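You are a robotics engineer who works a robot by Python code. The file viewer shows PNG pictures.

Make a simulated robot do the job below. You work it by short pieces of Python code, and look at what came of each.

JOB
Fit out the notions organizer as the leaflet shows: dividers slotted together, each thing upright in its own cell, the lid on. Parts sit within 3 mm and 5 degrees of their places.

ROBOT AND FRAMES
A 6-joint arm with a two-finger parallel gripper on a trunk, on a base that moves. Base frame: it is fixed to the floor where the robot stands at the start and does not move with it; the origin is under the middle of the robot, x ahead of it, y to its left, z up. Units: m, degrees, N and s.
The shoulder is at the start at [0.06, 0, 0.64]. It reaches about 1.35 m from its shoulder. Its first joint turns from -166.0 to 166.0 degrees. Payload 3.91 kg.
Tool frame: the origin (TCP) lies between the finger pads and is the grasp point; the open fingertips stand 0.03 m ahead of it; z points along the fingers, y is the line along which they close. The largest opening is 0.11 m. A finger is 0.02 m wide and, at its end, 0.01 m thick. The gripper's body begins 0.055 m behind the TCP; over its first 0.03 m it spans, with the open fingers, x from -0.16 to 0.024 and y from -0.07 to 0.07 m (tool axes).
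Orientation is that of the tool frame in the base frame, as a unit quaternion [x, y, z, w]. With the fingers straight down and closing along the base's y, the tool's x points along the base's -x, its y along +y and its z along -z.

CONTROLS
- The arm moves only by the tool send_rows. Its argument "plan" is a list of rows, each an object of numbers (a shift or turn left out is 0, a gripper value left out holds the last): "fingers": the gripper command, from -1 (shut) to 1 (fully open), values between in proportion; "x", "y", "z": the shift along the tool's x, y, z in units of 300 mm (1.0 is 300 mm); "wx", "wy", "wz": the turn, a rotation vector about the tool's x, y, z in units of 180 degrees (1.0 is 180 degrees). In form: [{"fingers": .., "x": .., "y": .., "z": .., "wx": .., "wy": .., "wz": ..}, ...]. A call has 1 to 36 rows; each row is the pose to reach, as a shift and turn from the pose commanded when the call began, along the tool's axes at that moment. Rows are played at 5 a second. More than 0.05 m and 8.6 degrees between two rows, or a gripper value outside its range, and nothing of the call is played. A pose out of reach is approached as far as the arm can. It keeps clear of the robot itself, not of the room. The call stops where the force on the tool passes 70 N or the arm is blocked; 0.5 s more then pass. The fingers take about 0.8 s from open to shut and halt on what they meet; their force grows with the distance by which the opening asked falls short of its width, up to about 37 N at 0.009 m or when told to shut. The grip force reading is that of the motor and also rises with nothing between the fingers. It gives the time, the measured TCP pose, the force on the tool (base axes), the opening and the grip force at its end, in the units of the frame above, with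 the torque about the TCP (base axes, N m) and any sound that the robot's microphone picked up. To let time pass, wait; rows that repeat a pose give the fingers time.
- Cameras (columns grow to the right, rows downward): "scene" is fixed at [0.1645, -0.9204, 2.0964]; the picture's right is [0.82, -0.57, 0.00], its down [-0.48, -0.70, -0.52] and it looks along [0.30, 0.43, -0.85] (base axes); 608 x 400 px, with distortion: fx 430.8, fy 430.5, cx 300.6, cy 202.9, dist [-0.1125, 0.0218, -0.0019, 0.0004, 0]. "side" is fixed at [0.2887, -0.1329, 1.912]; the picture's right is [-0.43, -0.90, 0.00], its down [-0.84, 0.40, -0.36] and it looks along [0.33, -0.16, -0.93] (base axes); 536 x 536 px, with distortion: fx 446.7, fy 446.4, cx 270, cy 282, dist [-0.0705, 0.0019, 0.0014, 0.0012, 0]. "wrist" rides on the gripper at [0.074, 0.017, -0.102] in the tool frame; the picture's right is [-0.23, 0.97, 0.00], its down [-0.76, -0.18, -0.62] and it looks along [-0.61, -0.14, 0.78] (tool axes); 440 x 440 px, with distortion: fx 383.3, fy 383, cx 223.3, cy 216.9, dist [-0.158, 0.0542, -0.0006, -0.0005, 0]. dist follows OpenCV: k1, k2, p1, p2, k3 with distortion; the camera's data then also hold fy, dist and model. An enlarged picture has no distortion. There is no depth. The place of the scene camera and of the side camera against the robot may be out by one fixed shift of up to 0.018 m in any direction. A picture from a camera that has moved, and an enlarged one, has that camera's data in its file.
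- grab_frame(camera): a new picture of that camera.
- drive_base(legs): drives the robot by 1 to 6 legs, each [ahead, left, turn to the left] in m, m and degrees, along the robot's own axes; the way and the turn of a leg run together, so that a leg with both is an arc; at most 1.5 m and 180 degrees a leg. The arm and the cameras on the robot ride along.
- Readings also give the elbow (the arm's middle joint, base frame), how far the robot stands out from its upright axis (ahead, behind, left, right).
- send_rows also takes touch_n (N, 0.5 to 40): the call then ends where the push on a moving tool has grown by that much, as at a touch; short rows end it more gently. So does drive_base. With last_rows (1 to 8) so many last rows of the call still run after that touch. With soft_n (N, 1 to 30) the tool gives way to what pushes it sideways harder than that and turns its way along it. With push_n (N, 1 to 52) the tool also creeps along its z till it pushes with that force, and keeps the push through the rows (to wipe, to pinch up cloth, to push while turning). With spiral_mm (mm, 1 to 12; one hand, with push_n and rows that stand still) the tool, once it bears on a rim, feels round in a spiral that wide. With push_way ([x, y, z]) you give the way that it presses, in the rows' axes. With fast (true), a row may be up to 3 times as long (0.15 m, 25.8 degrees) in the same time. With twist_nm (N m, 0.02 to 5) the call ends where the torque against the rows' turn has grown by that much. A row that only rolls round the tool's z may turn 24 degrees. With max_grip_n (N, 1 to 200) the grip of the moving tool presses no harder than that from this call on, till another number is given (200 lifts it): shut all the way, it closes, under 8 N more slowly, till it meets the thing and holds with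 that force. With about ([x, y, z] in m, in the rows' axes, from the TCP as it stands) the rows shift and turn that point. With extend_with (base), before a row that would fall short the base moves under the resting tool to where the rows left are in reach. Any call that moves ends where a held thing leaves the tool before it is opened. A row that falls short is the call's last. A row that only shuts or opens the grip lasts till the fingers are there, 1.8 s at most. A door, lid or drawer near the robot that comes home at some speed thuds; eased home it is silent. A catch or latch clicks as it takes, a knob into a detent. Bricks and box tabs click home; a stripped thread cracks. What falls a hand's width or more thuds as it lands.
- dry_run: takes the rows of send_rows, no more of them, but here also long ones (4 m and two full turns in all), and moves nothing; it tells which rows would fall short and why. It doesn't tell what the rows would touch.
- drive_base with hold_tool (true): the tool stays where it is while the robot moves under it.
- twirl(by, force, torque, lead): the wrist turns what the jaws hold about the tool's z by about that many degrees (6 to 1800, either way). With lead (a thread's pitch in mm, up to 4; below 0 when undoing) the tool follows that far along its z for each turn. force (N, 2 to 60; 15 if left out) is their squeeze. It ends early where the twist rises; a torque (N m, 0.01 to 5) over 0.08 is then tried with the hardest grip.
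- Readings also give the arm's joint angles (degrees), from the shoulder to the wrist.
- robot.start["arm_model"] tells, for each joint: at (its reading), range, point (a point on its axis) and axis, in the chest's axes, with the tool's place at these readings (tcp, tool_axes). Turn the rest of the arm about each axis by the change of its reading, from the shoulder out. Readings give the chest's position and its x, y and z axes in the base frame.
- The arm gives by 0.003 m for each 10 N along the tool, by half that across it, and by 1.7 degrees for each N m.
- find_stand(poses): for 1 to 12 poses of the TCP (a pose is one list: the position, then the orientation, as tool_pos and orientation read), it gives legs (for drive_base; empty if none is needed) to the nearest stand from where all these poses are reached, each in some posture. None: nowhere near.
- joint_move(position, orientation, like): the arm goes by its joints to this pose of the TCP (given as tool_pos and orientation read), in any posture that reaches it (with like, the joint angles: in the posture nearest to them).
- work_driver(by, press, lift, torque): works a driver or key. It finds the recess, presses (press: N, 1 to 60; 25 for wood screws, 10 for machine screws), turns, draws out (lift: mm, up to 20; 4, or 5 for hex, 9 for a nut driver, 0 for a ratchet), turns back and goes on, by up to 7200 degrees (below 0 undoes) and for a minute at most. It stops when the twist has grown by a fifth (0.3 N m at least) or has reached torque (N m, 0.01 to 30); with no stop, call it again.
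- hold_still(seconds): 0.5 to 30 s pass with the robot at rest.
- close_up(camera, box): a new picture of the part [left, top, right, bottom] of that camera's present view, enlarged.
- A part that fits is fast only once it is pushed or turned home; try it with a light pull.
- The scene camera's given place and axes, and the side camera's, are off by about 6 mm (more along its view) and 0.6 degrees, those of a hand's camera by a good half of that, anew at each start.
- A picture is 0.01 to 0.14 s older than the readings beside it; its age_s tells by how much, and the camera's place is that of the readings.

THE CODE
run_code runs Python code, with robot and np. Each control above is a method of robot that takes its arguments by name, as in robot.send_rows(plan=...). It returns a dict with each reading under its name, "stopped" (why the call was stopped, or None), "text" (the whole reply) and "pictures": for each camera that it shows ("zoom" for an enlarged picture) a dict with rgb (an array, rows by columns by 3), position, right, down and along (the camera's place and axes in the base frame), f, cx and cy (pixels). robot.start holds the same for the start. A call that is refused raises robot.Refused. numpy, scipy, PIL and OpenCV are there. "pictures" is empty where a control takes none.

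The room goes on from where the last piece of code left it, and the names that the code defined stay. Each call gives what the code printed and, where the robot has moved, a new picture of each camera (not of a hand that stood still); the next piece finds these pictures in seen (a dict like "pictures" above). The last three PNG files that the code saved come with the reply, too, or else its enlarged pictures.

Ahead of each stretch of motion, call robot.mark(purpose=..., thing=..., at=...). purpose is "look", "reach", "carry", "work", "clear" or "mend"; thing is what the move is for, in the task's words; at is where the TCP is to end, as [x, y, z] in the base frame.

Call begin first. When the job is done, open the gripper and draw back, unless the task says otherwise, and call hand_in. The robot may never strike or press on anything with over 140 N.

Request:
begin()

```text
The code runs in /workdir/runs/start0.
time_s: 0.0
tool_pos: [0.2263, -0.5843, 1.1072]
orientation: [0.001, 1.0, 0.001, -0.002]
contact_force: [0.2, 0.0, -1.0]
ft_torque: [0.0, -0.01, 0.0]
finger_gap: 0.1099
grasp_force: 0.1
joint angles: [74.3, 1.5, 0.0, 84.7, 0.0, 93.7, -74.3]
elbow: [0.0784, -0.062, 1.2296]
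robot x, y, heading: [0.0021, -0.0015, -0.4]
stands out: [0.388, 0.305, 0.305, 0.655]
chest position: [0.0617, -0.0011, 0.64]
chest axes: [[1.0, 0.0, -0.0015], [0.0, 1.0, 0.0021], [0.0015, -0.0021, 1.0]]
at 0 s; pictures: scene, wrist, side
```

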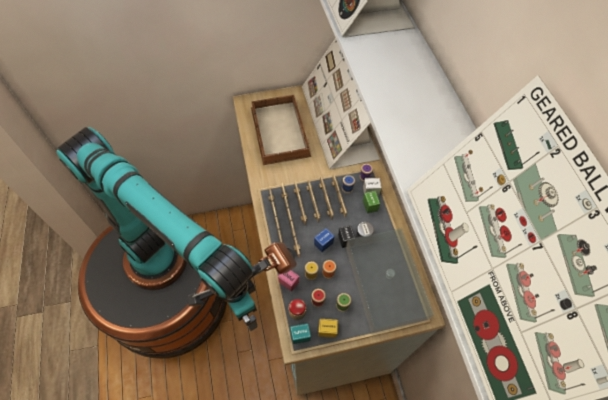

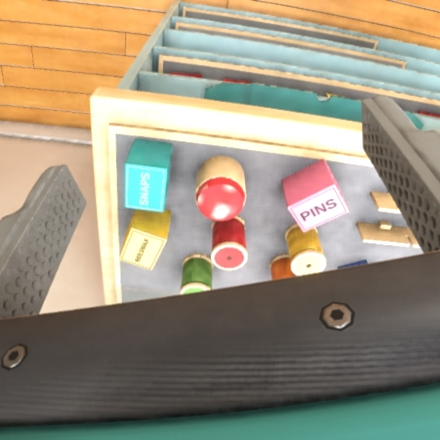

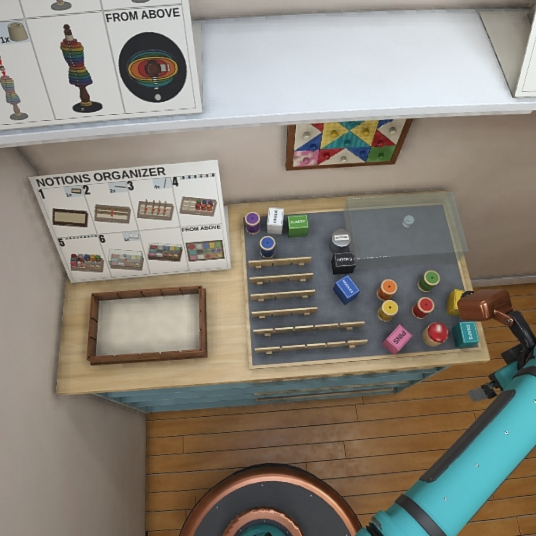

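```python
import numpy as np, cv2, json
from PIL import Image
print(robot.start.keys())
print({k:v for k,v in robot.start.items() if k not in('pictures',)})
for c,p in robot.start['pictures'].items(): print(c,{k:v for k,v in p.items() if k!='rgb'})
def save(p,name): Image.fromarray(np.asarray(p['rgb']).astype(np.uint8)).save(name)
r=robot.close_up(camera='side',box=[25,150,235,290])
print(r['text']); z=r['pictures']['zoom']; print(z['rgb'].shape,{k:v for k,v in z.items() if k!='rgb'})
save(z,'leaf.png')
```

```text
dict_keys(['stopped', 'text', 'time_s', 'tool_pos', 'orientation', 'contact_force', 'ft_torque', 'finger_gap', 'grasp_force', 'joint angles', 'elbow', 'robot x, y, heading', 'stands out', 'chest position', 'chest axes', 'pictures', 'arm_model'])
{'stopped': None, 'text': 'time_s: 0.0\ntool_pos: [0.2263, -0.5843, 1.1072]\norientation: [0.001, 1.0, 0.001, -0.002]\ncontact_force: [0.2, 0.0, -1.0]\nft_torque: [0.0, -0.01, 0.0]\nfinger_gap: 0.1099\ngrasp_force: 0.1\njoint angles: [74.3, 1.5, 0.0, 84.7, 0.0, 93.7, -74.3]\nelbow: [0.0784, -0.062, 1.2296]\nrobot x, y, heading: [0.0021, -0.0015, -0.4]\nstands out: [0.388, 0.305, 0.305, 0.655]\nchest position: [0.0617, -0.0011, 0.64]\nchest axes: [[1.0, 0.0, -0.0015], [0.0, 1.0, 0.0021], [0.0015, -0.0021, 1.0]]', 'time_s': 0.0, 'tool_pos': [0.2263, -0.5843, 1.1072], 'orientation': [0.001, 1.0, 0.001, -0.002], 'contact_force': [0.2, 0.0, -1.0], 'ft_torque': [0.0, -0.01, 0.0], 'finger_gap': 0.1099, 'grasp_force': 0.1, 'joint angles': [74.3, 1.5, 0.0, 84.7, 0.0, 93.7, -74.3], 'elbow': [0.0784, -0.062, 1.2296], 'robot x, y, heading': [0.0021, -0.0015, -0.4], 'stands out': [0.388, 0.305, 0.305, 0.655], 'chest position': [0.0617, -0.0011, 0.64], 'chest axes': [[1.0, 0.0, -0.0015], [0.0, 1.0, 0.0021], [0.0015, -0.0021, 1.0]],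 'arm_model': {'at': [74.26, 1.49, 0.0, 84.71, 0.01, 93.73, -74.26], 'range': [[-164.0, 164.0], [-84.0, 118.0], [0.0, 0.0], [2.0, 147.0], [-164.0, 164.0], [-115.0, 115.0], [-172.0, 172.0]], 'point': [[-0.0008, 0.001, -0.1494], [-0.001, 0.0014, 0.0006], [0.0, -0.0027, 0.1784], [0.0148, -0.0567, 0.5922], [0.0613, -0.2218, 0.6503], [0.162, -0.5791, 0.6759], [0.1621, -0.5794, 0.6059]], 'axis': [[0.0015, -0.0021, -1.0], [0.9625, 0.2713, 0.0009], [0.0, 0.0, 0.0], [0.9625, 0.2713, 0.0009], [0.2706, -0.9602, 0.0687], [0.9625, 0.2713, 0.0011], [0.002, -0.0033, -1.0]], 'slides': [False, False, False, False, False, False, False], 'tcp': [0.1624, -0.5798, 0.4709], 'tool_axes': [[-1.0, 0.0, -0.002], [0.0, 1.0, -0.0033], [0.002, -0.0033, -1.0]]}}
scene {'position': array([ 0.1645, -0.9204,  2.0964]), 'right': array([ 0.8239, -0.5667,  0.    ]), 'down': array([-0.4824, -0.7014, -0.5247]), 'along': array([ 0.2974,  0.4323, -0.8513]), 'f': 430.8, 'cx': 300.6, 'cy': 202.9, 'fy': 430.5, 'dist': array([-0.1125,  0.0218, -0.0019,  0.0004,  0.    ]), 'model': 'radial', 'age_s': 0.025}
wrist {'position': array([ 0.1518, -0.5663,  1.2093]), 'right': array([2.264e-01, 9.740e-01, 9.000e-04]), 'down': array([ 0.7626, -0.1778,  0.622 ]), 'along': array([ 0.6061, -0.1402, -0.7829]), 'f': 383.3, 'cx': 223.3, 'cy': 216.9, 'fy': 383.0, 'dist': array([-0.158 ,  0.0542, -0.0006, -0.0005,  0.    ]), 'model': 'radial', 'age_s': 0.039}
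side {'position': array([ 0.2887, -0.1329,  1.912 ]), 'right': array([-0.4304, -0.9027,  0.    ]), 'down': array([-0.8408,  0.4009, -0.3637]), 'along': array([ 0.3283, -0.1565, -0.9315]), 'f': 446.7, 'cx': 270.0, 'cy': 282.0, 'fy': 446.4, 'dist': array([-0.0705,  0.0019,  0.0014,  0.0012,  0.    ]), 'model': 'radial', 'age_s': 0.037}
2.46 times; it has an f, cx and cy of its own
(536, 536, 3) {'position': array([ 0.2887, -0.1329,  1.912 ]), 'right': array([-0.4304, -0.9027,  0.    ]), 'down': array([-0.8408,  0.4009, -0.3637]), 'along': array([ 0.3283, -0.1565, -0.9315]), 'f': 1098.1, 'cx': 622.0, 'cy': 425.9, 'age_s': 0.037}
at 0 s; pictures: leaf.png
```

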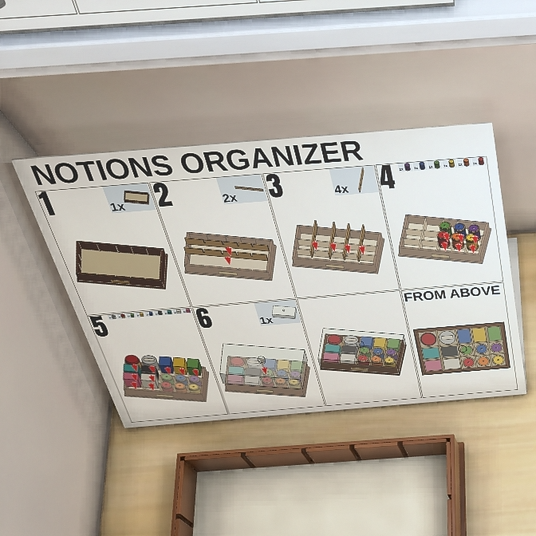

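```python
def zoom(cam,box,name=None,scale=None):
    r=robot.close_up(camera=cam,box=[int(b) for b in box]); z=r['pictures']['zoom']
    if name:
        im=Image.fromarray(np.asarray(z['rgb']).astype(np.uint8))
        if scale: im=im.resize((int(im.width*scale),int(im.height*scale)),Image.LANCZOS)
        im.save(name)
    return z
z1=zoom('side',[180,225,230,275],'a.png',1.7)
z2=zoom('side',[168,175,228,235],'b.png',1.7)
z3=zoom('side',[50,228,110,288],'c.png',1.7)
```

```text
at 0 s; pictures: a.png, b.png, c.png
```

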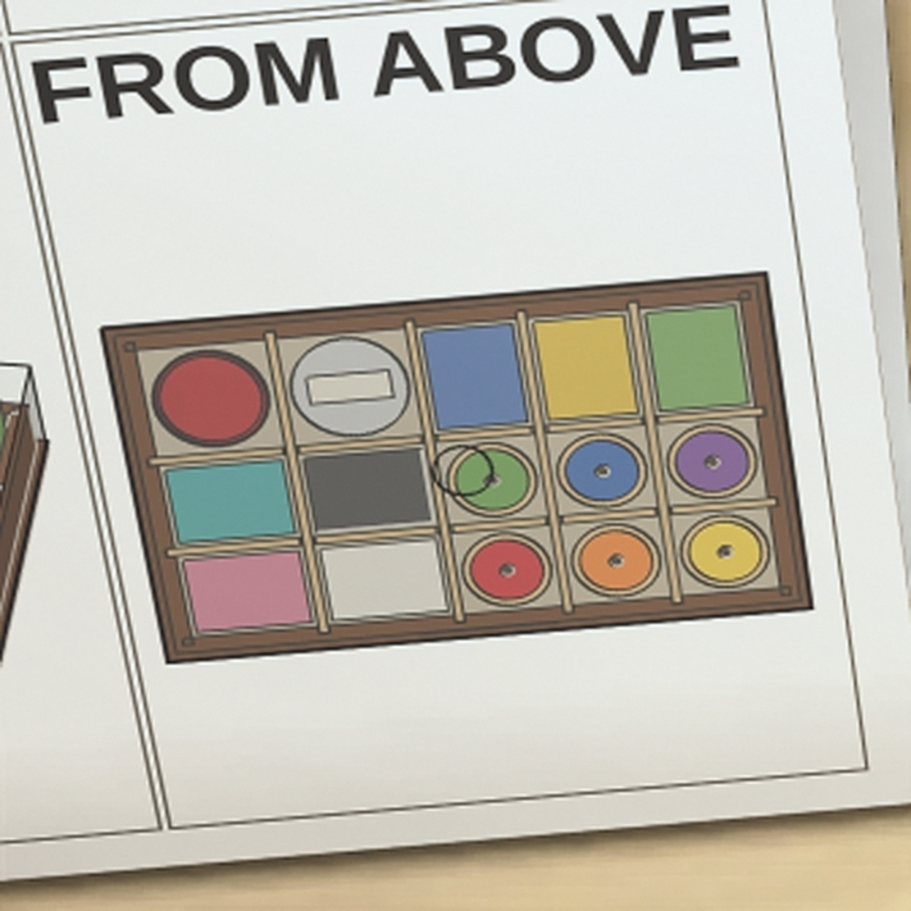

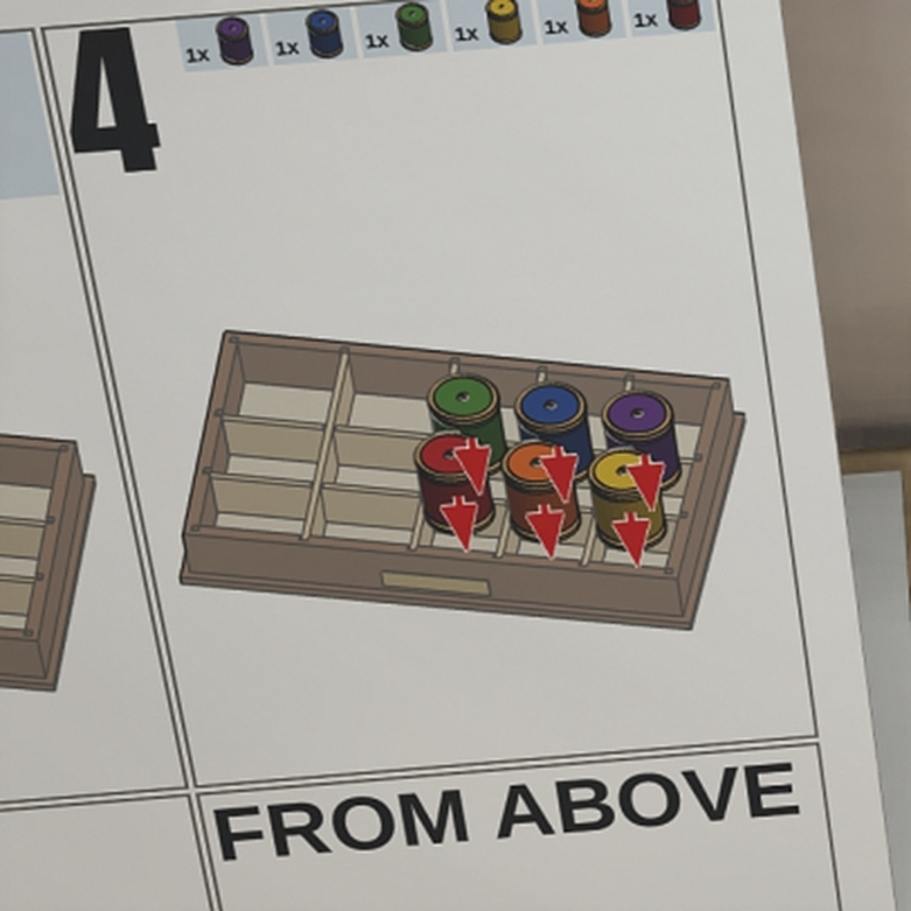

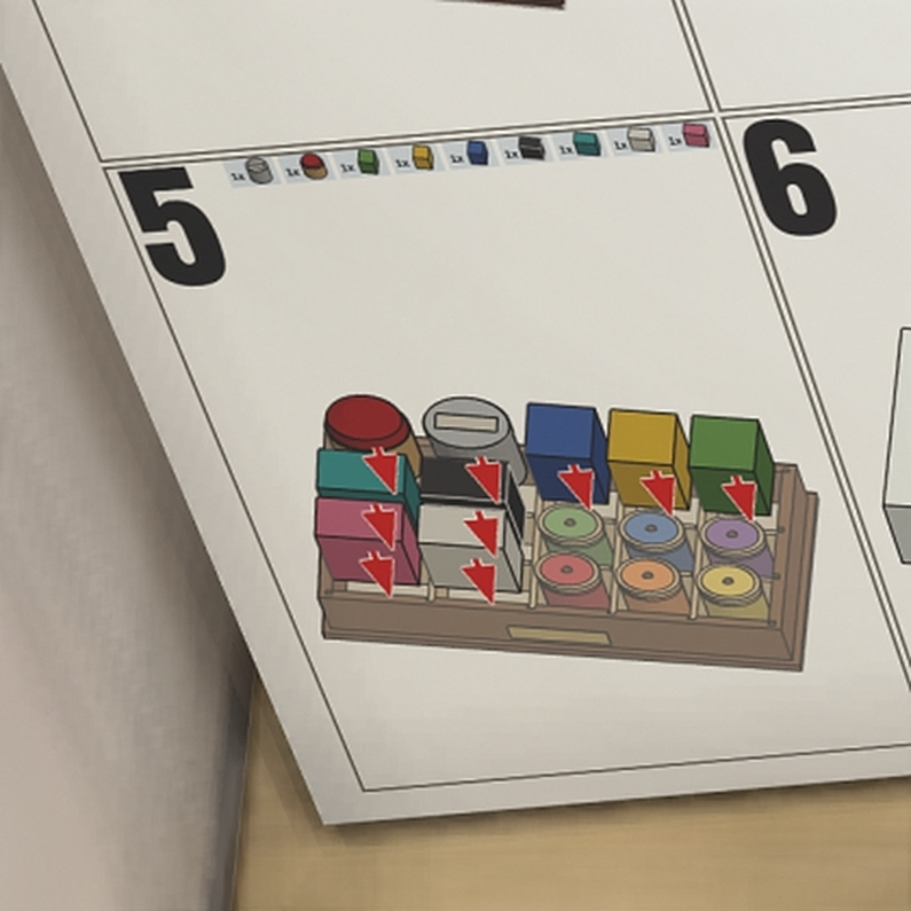

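```python
z1=zoom('side',[35,180,95,240],'a.png',1.7)
z2=zoom('side',[80,177,140,237],'b.png',1.7)
z3=zoom('side',[124,174,184,234],'c.png',1.7)
```

```text
at 0 s; pictures: a.png, b.png, c.png
```

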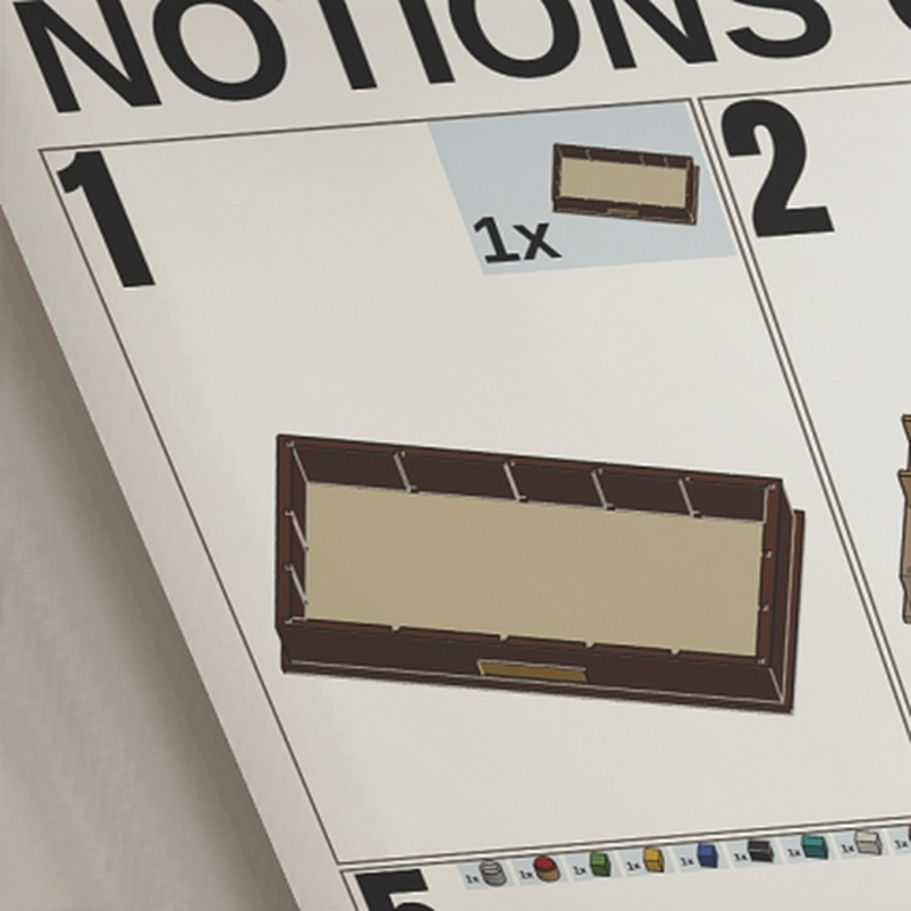

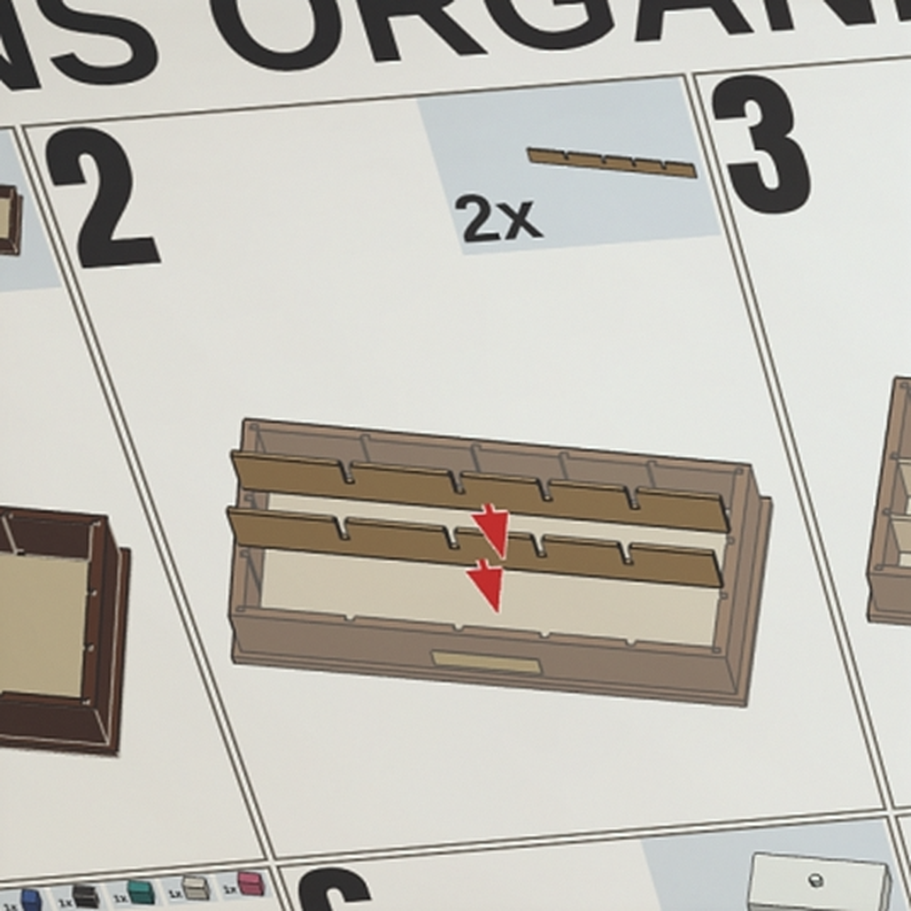

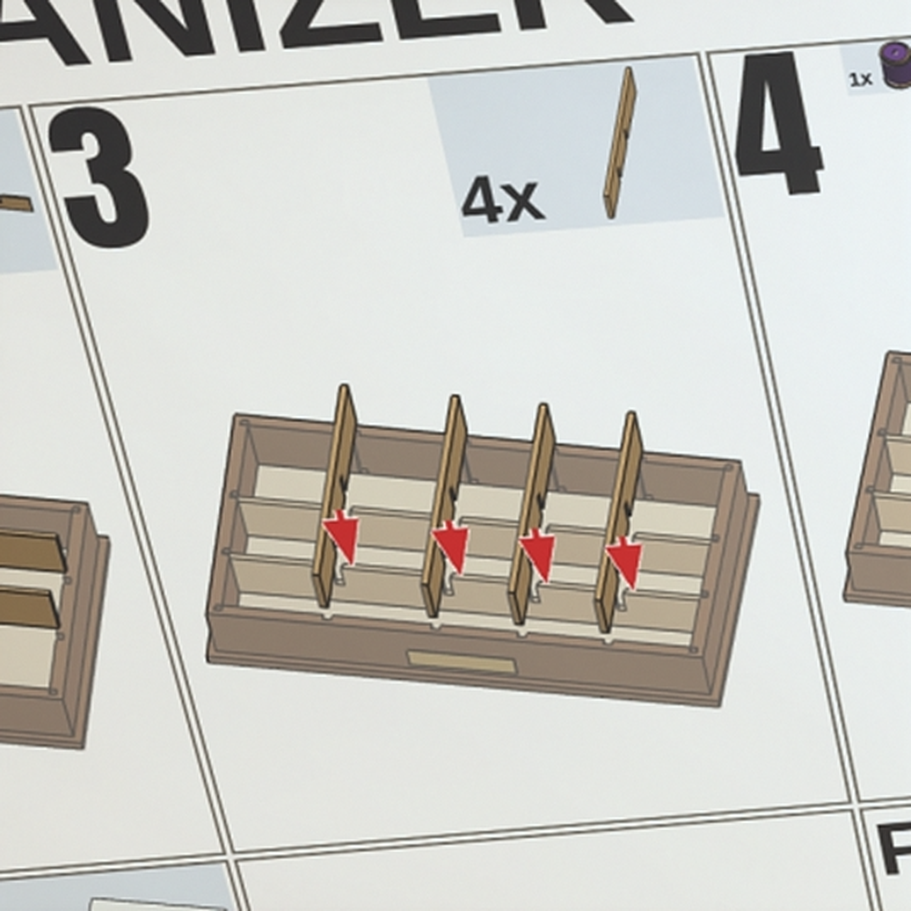

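```python
z1=zoom('side',[95,226,155,286],'a.png',1.7)
z2=zoom('side',[137,222,197,282],'b.png',1.7)
ztray=zoom('side',[78,255,218,395],'c.png',1.7)
```

```text
at 0 s; pictures: a.png, b.png, c.png
```

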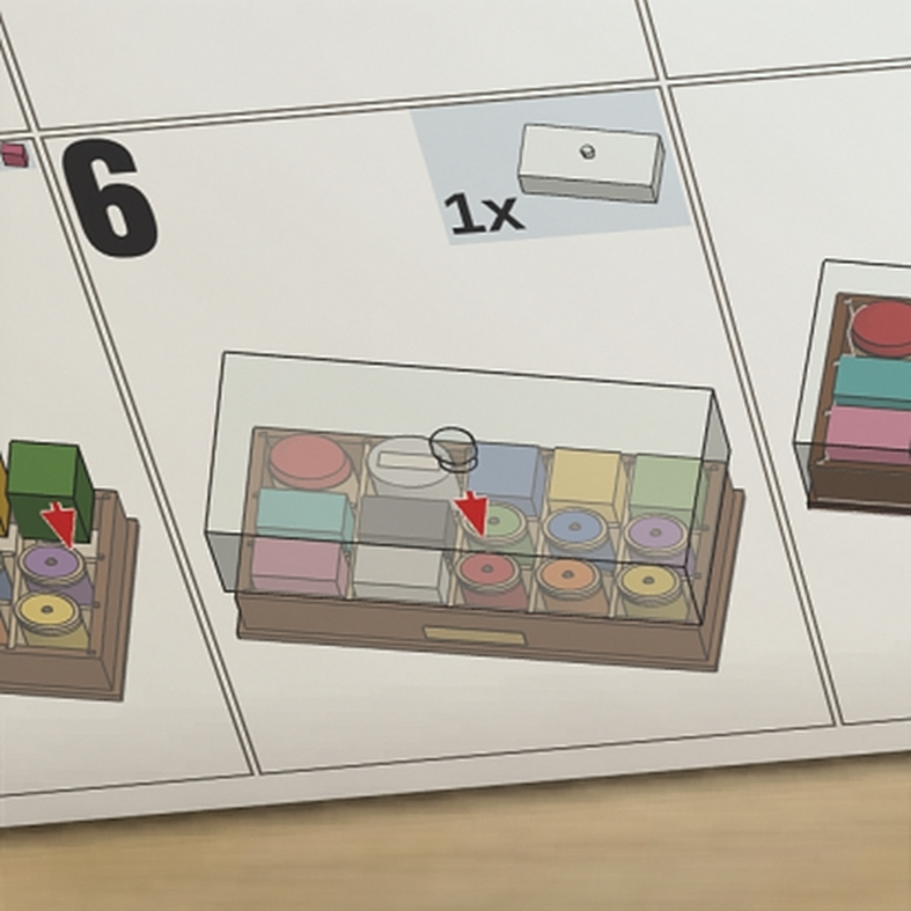

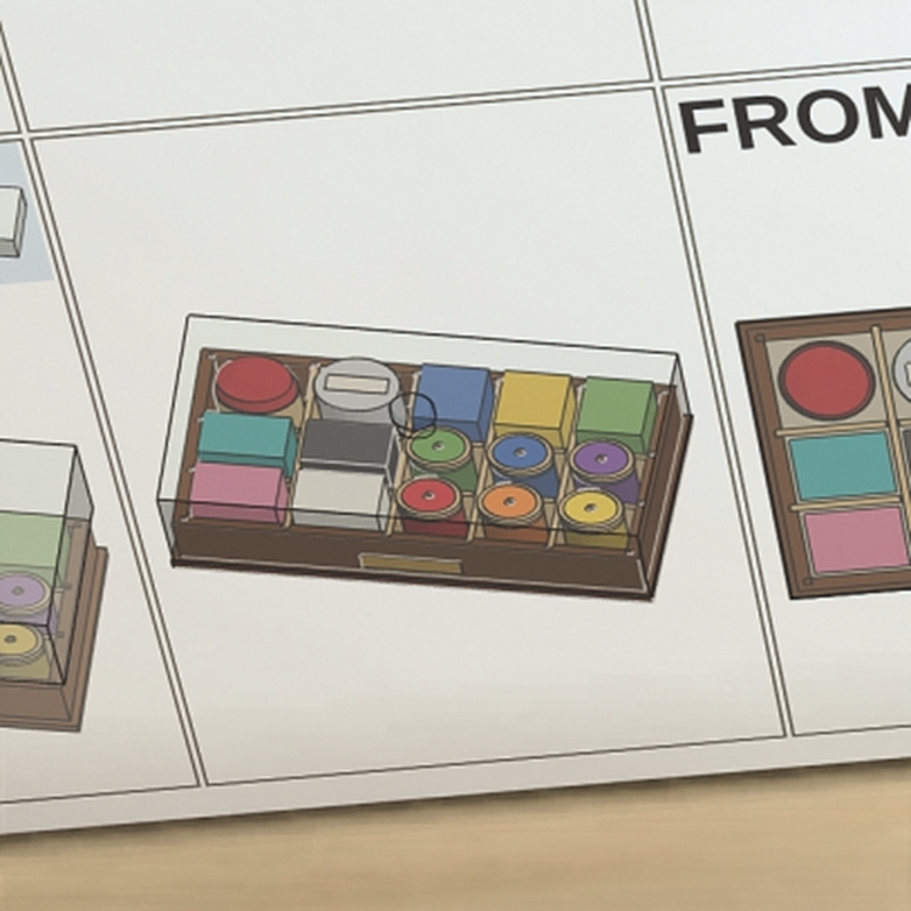

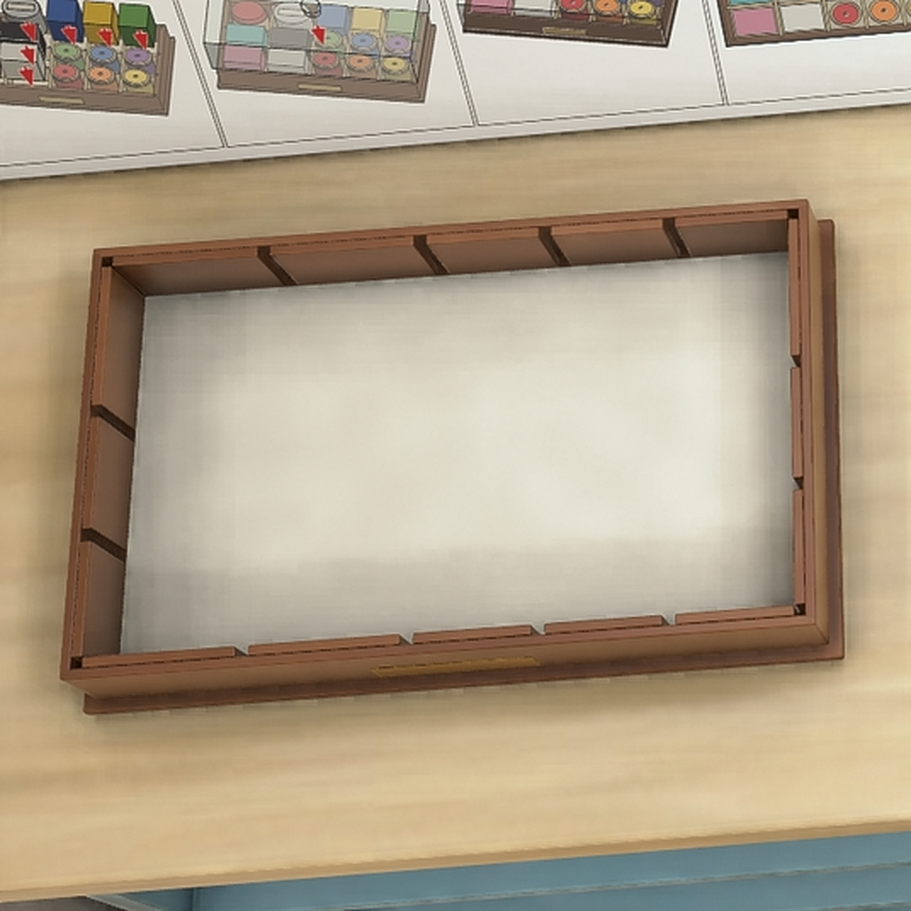

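```python
zdiv=zoom('side',[240,235,380,375],'a.png',1.7)
zn1=zoom('side',[235,190,365,320],'b.png',1.7)
zn2=zoom('side',[325,185,500,360],'c.png',1.7)
```

```text
at 0 s; pictures: a.png, b.png, c.png
```

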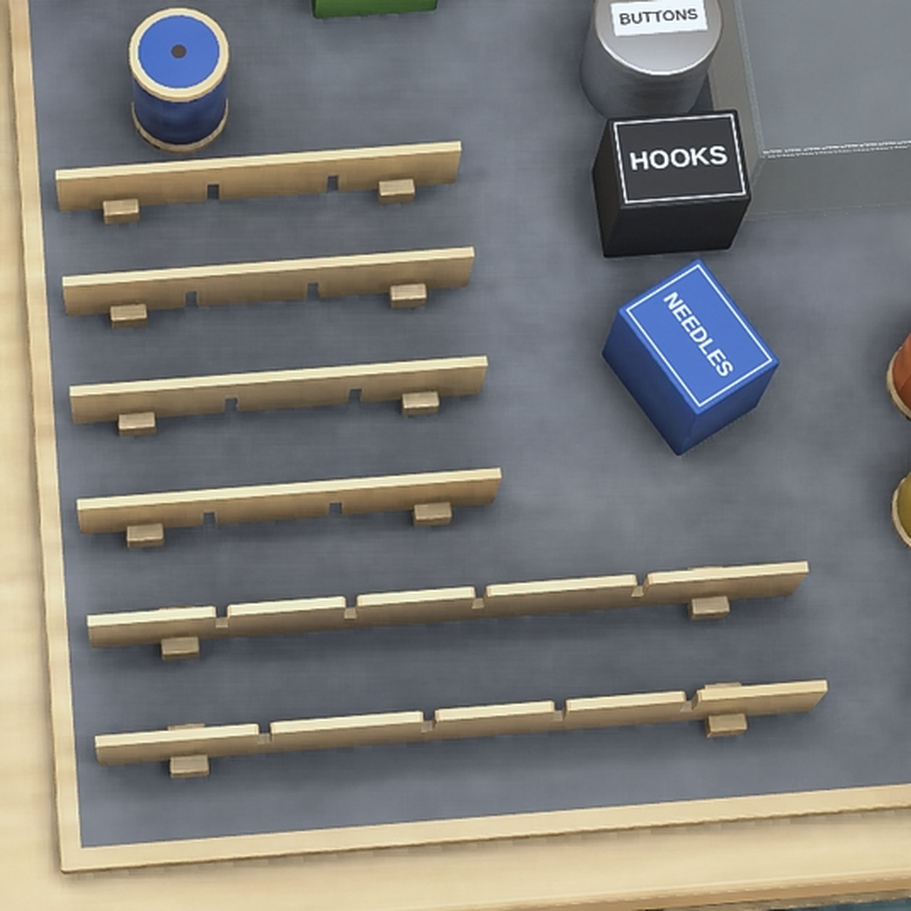

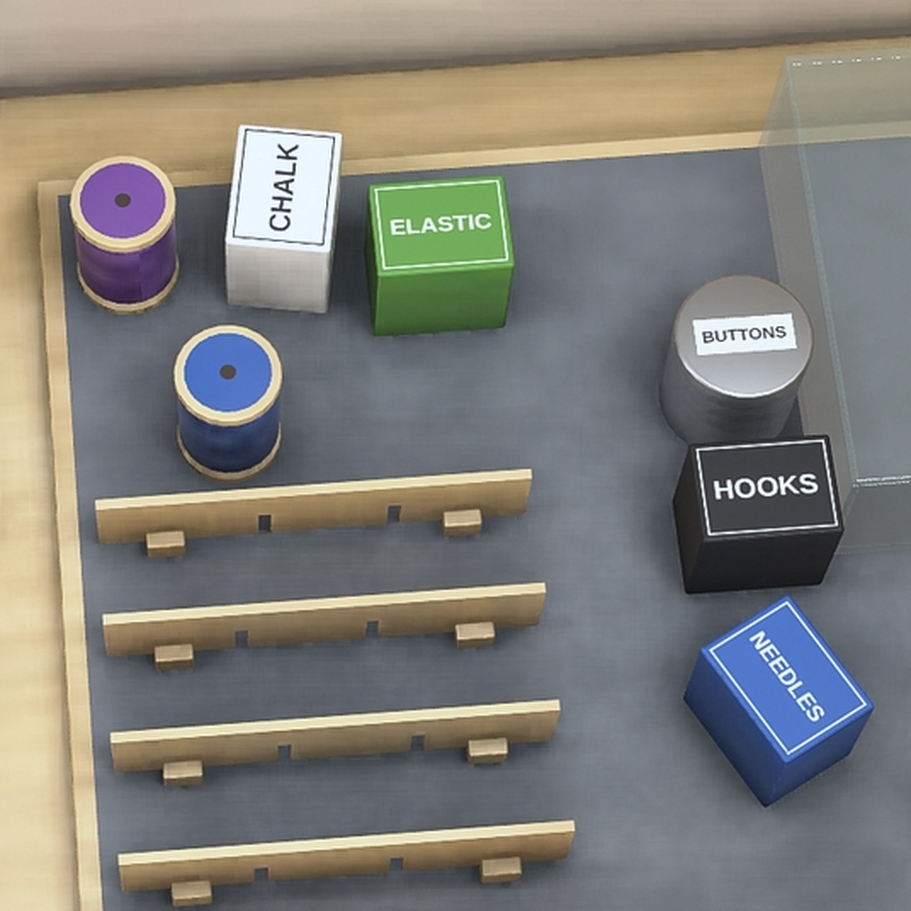

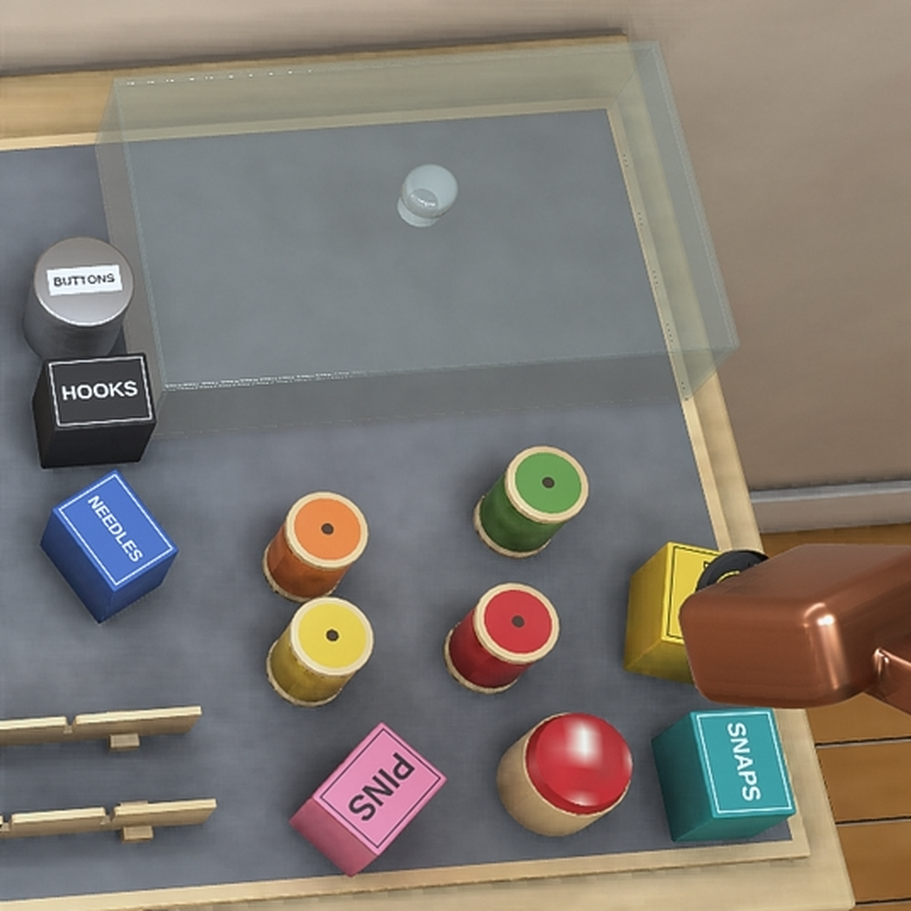

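```python
strayz=zoom('scene',[235,85,325,175],'a.png',1.5)
sdiv=zoom('scene',[260,160,390,260],'b.png',1.5)
sn=zoom('scene',[270,215,440,350],'c.png',1.5)
print(strayz['rgb'].shape,sdiv['rgb'].shape,sn['rgb'].shape)
```

```text
(397, 608, 3) (397, 608, 3) (397, 608, 3)
at 0 s; pictures: a.png, b.png, c.png
```

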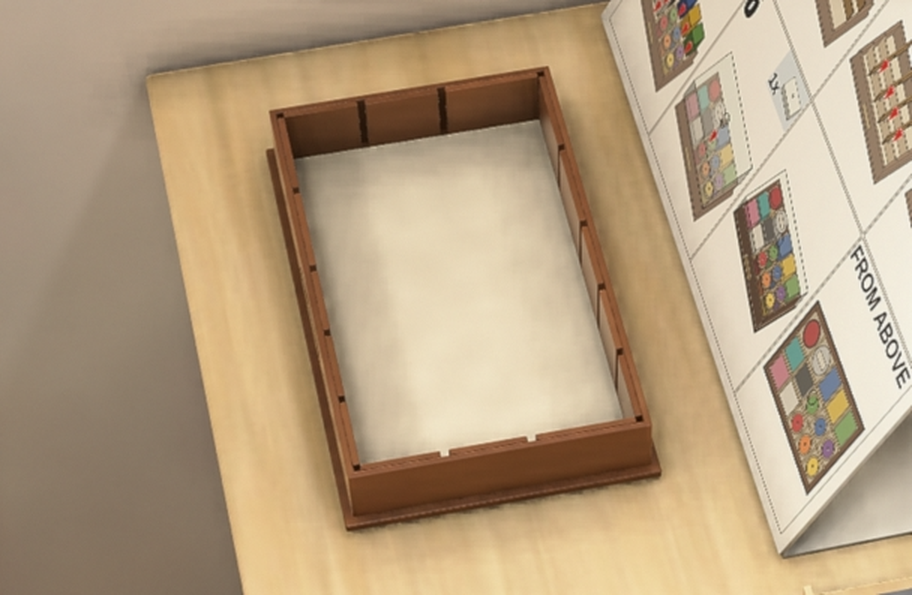

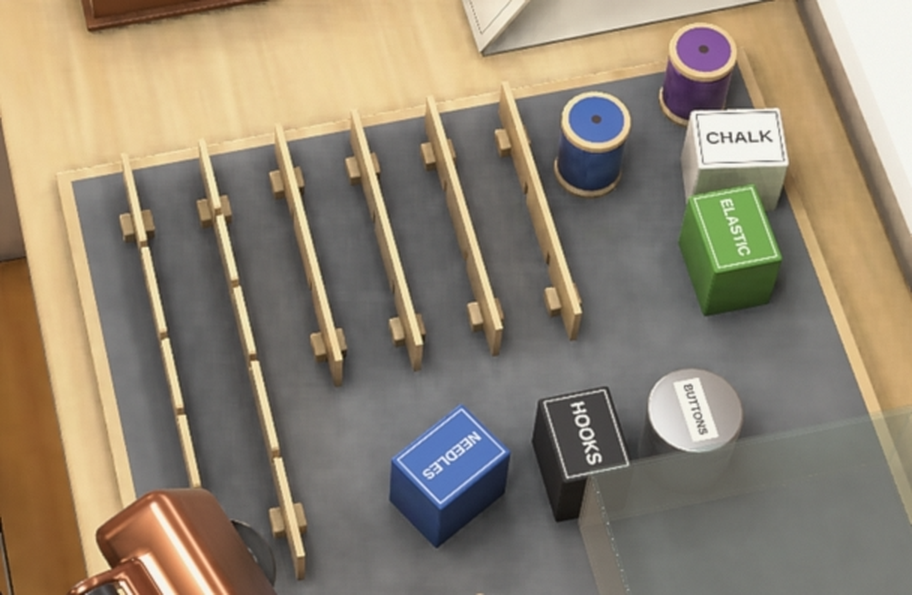

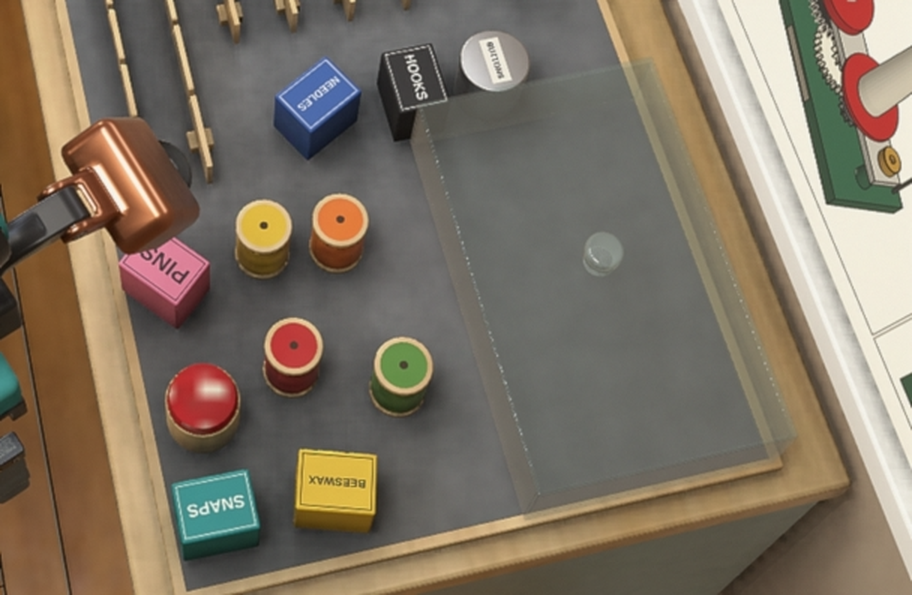

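```python
from scipy.spatial.transform import Rotation as Rot
from scipy.optimize import least_squares
np.set_printoptions(precision=4,suppress=True,linewidth=160)
def camR(p): 
    R=np.array([p['right'],p['down'],p['along']],float).T
    U,S,Vt=np.linalg.svd(R); return U@Vt
def Kof(p): return np.array([[p['f'],0,p['cx']],[0,p.get('fy',p['f']),p['cy']],[0,0,1.]])
def norm_xy(p,uv,s=1):
    uv=(np.array(uv,float).reshape(-1,2)+.5)/s-.5
    if 'dist' in p:
        return cv2.undistortPointsIter(uv.reshape(-1,1,2),Kof(p),np.array(p['dist'],float),None,None,(3,50,1e-9)).reshape(-1,2)
    return (uv-[p['cx'],p['cy']])/p['f']
def ray(p,uv,s=1):
    x=norm_xy(p,uv,s)[0]; d=camR(p)@np.array([x[0],x[1],1]); return np.array(p['position'],float),d/np.linalg.norm(d)
def onz(p,uv,z,s=1):
    o,d=ray(p,uv,s); return o+d*(z-o[2])/d[2]
def proj(p,P,s=1):
    P=np.array(P,float).reshape(-1,3); Q=(P-p['position'])@camR(p)
    uv=cv2.projectPoints(Q,np.zeros(3),np.zeros(3),Kof(p),np.array(p.get('dist',np.zeros(5)),float))[0].reshape(-1,2)
    return (uv+.5)*s-.5
def tri(rays):
    A=np.zeros((3,3));b=np.zeros(3)
    for o,d in rays:
        M=np.eye(3)-np.outer(d,d);A+=M;b+=M@o
    P=np.linalg.solve(A,b); e=[np.linalg.norm(np.cross(P-o,d)) for o,d in rays]
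    return P,np.array(e)
S=1.7;C=1.5
pairs={
'trayFL':(ztray,(61,678),strayz,(271,111)),
'trayBL':(ztray,(94,250),strayz,(548,67)),
'trayBR':(ztray,(808,200),strayz,(650,423)),
'trayFR':(ztray,(813,622),strayz,(349,476)),
'baseFR':(ztray,(844,657),strayz,(346,526)),
'floorBL':(ztray,(146,296),strayz,(541,121)),
'purple':(zn1,(122,200),sdiv,(703,49)),
'blue':(zn1,(228,372),sdiv,(596,119)),
'orange':(zn2,(328,529),sn,(340,219)),
'yellow':(zn2,(332,635),sn,(263,225)),
'red':(zn2,(517,621),sn,(293,345)),
'green':(zn2,(548,482),sn,(403,365)),
'knob':(zn2,(430,191),sn,(603,250)),
'matFL':(zdiv,(81,846),sdiv,(73,181)),
'S4L':(zdiv,(56,174),sdiv,(505,83)),
'S4R':(zdiv,(461,145),sdiv,(577,315)),
'S1L':(zdiv,(78,503),sdiv,(279,126)),
'S1R':(zdiv,(500,472),sdiv,(338,361)),
'L2L':(zdiv,(88,620),sdiv,(202,140)),
'L2R':(zdiv,(808,566),sdiv,(301,558)),
'L1L':(zdiv,(96,741),sdiv,(124,155)),
}
for k,(a,ua,b,ub) in pairs.items():
    P,e=tri([ray(a,ua,S),ray(b,ub,C)]); print(k,P,e)
w0=robot.start['pictures']['wrist']
for k,uv,a,ua,b,ub in [('red',(229,258),zn2,(517,621),sn,(293,345)),('yellow',(309,264),zn2,(332,635),sn,(263,225))]:
    print(k,tri([ray(w0,uv),ray(a,ua,S)]),tri([ray(w0,uv),ray(b,ub,C)]))
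```

```text
trayFL [0.6659 0.1584 0.9116] [0.0153 0.0153]
trayBL [0.8224 0.1029 0.9022] [0.0153 0.0153]
trayBR [ 0.7196 -0.1504  0.9061] [0.0125 0.0125]
trayFR [ 0.5663 -0.0908  0.9107] [0.0122 0.0122]
baseFR [ 0.5586 -0.0948  0.8769] [0.0125 0.0125]
floorBL [0.8131 0.098  0.8677] [0.0156 0.0156]
purple [ 0.8285 -0.3363  0.916 ] [0.0107 0.0107]
blue [ 0.7473 -0.3408  0.9186] [0.0105 0.0105]
orange [ 0.5128 -0.5521  0.9227] [0.0075 0.0075]
yellow [ 0.4666 -0.5261  0.924 ] [0.0073 0.0073]
red [ 0.4349 -0.6066  0.9234] [0.0064 0.0064]
green [ 0.4871 -0.6583  0.9218] [0.0061 0.0061]
knob [ 0.6364 -0.6772  0.9477] [0.007 0.007]
matFL [ 0.4953 -0.1822  0.8758] [0.0113 0.0113]
S4L [ 0.7304 -0.2801  0.8965] [0.0108 0.0108]
S4R [ 0.6718 -0.4261  0.8971] [0.0088 0.0088]
S1L [ 0.6051 -0.2323  0.9   ] [0.0107 0.0107]
S1R [ 0.5469 -0.3771  0.9011] [0.0089 0.0089]
L2L [ 0.5627 -0.217   0.903 ] [0.0109 0.0109]
L2R [ 0.466  -0.4612  0.9014] [0.008 0.008]
L1L [ 0.5208 -0.201   0.9042] [0.0106 0.0106]
red (array([ 0.4328, -0.6189,  0.9124]), array([0.0079, 0.0079])) (array([ 0.435 , -0.6164,  0.9248]), array([0.0102, 0.0102]))
yellow (array([ 0.465 , -0.5365,  0.9101]), array([0.0067, 0.0067])) (array([ 0.473 , -0.5331,  0.9143]), array([0.0098, 0.0098]))
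at 0 s; pictures: none, as the robot has not moved
```

```python
tA=zoom('side',[80,282,166,368],'a.png',2)
tB=zoom('side',[130,280,216,366],'b.png',2)
tC=zoom('scene',[245,125,315,170],'c.png',2)
for t in (tA,tB,tC): print(t['f'],t['cx'],t['cy'],t['rgb'].shape)
```

```text
2697.2 1167.1 4.5 (536, 536, 3)
2741.7 868.0 14.0 (536, 536, 3)
3726.7 483.1 679.6 (397, 608, 3)
at 0 s; pictures: a.png, b.png, c.png
```

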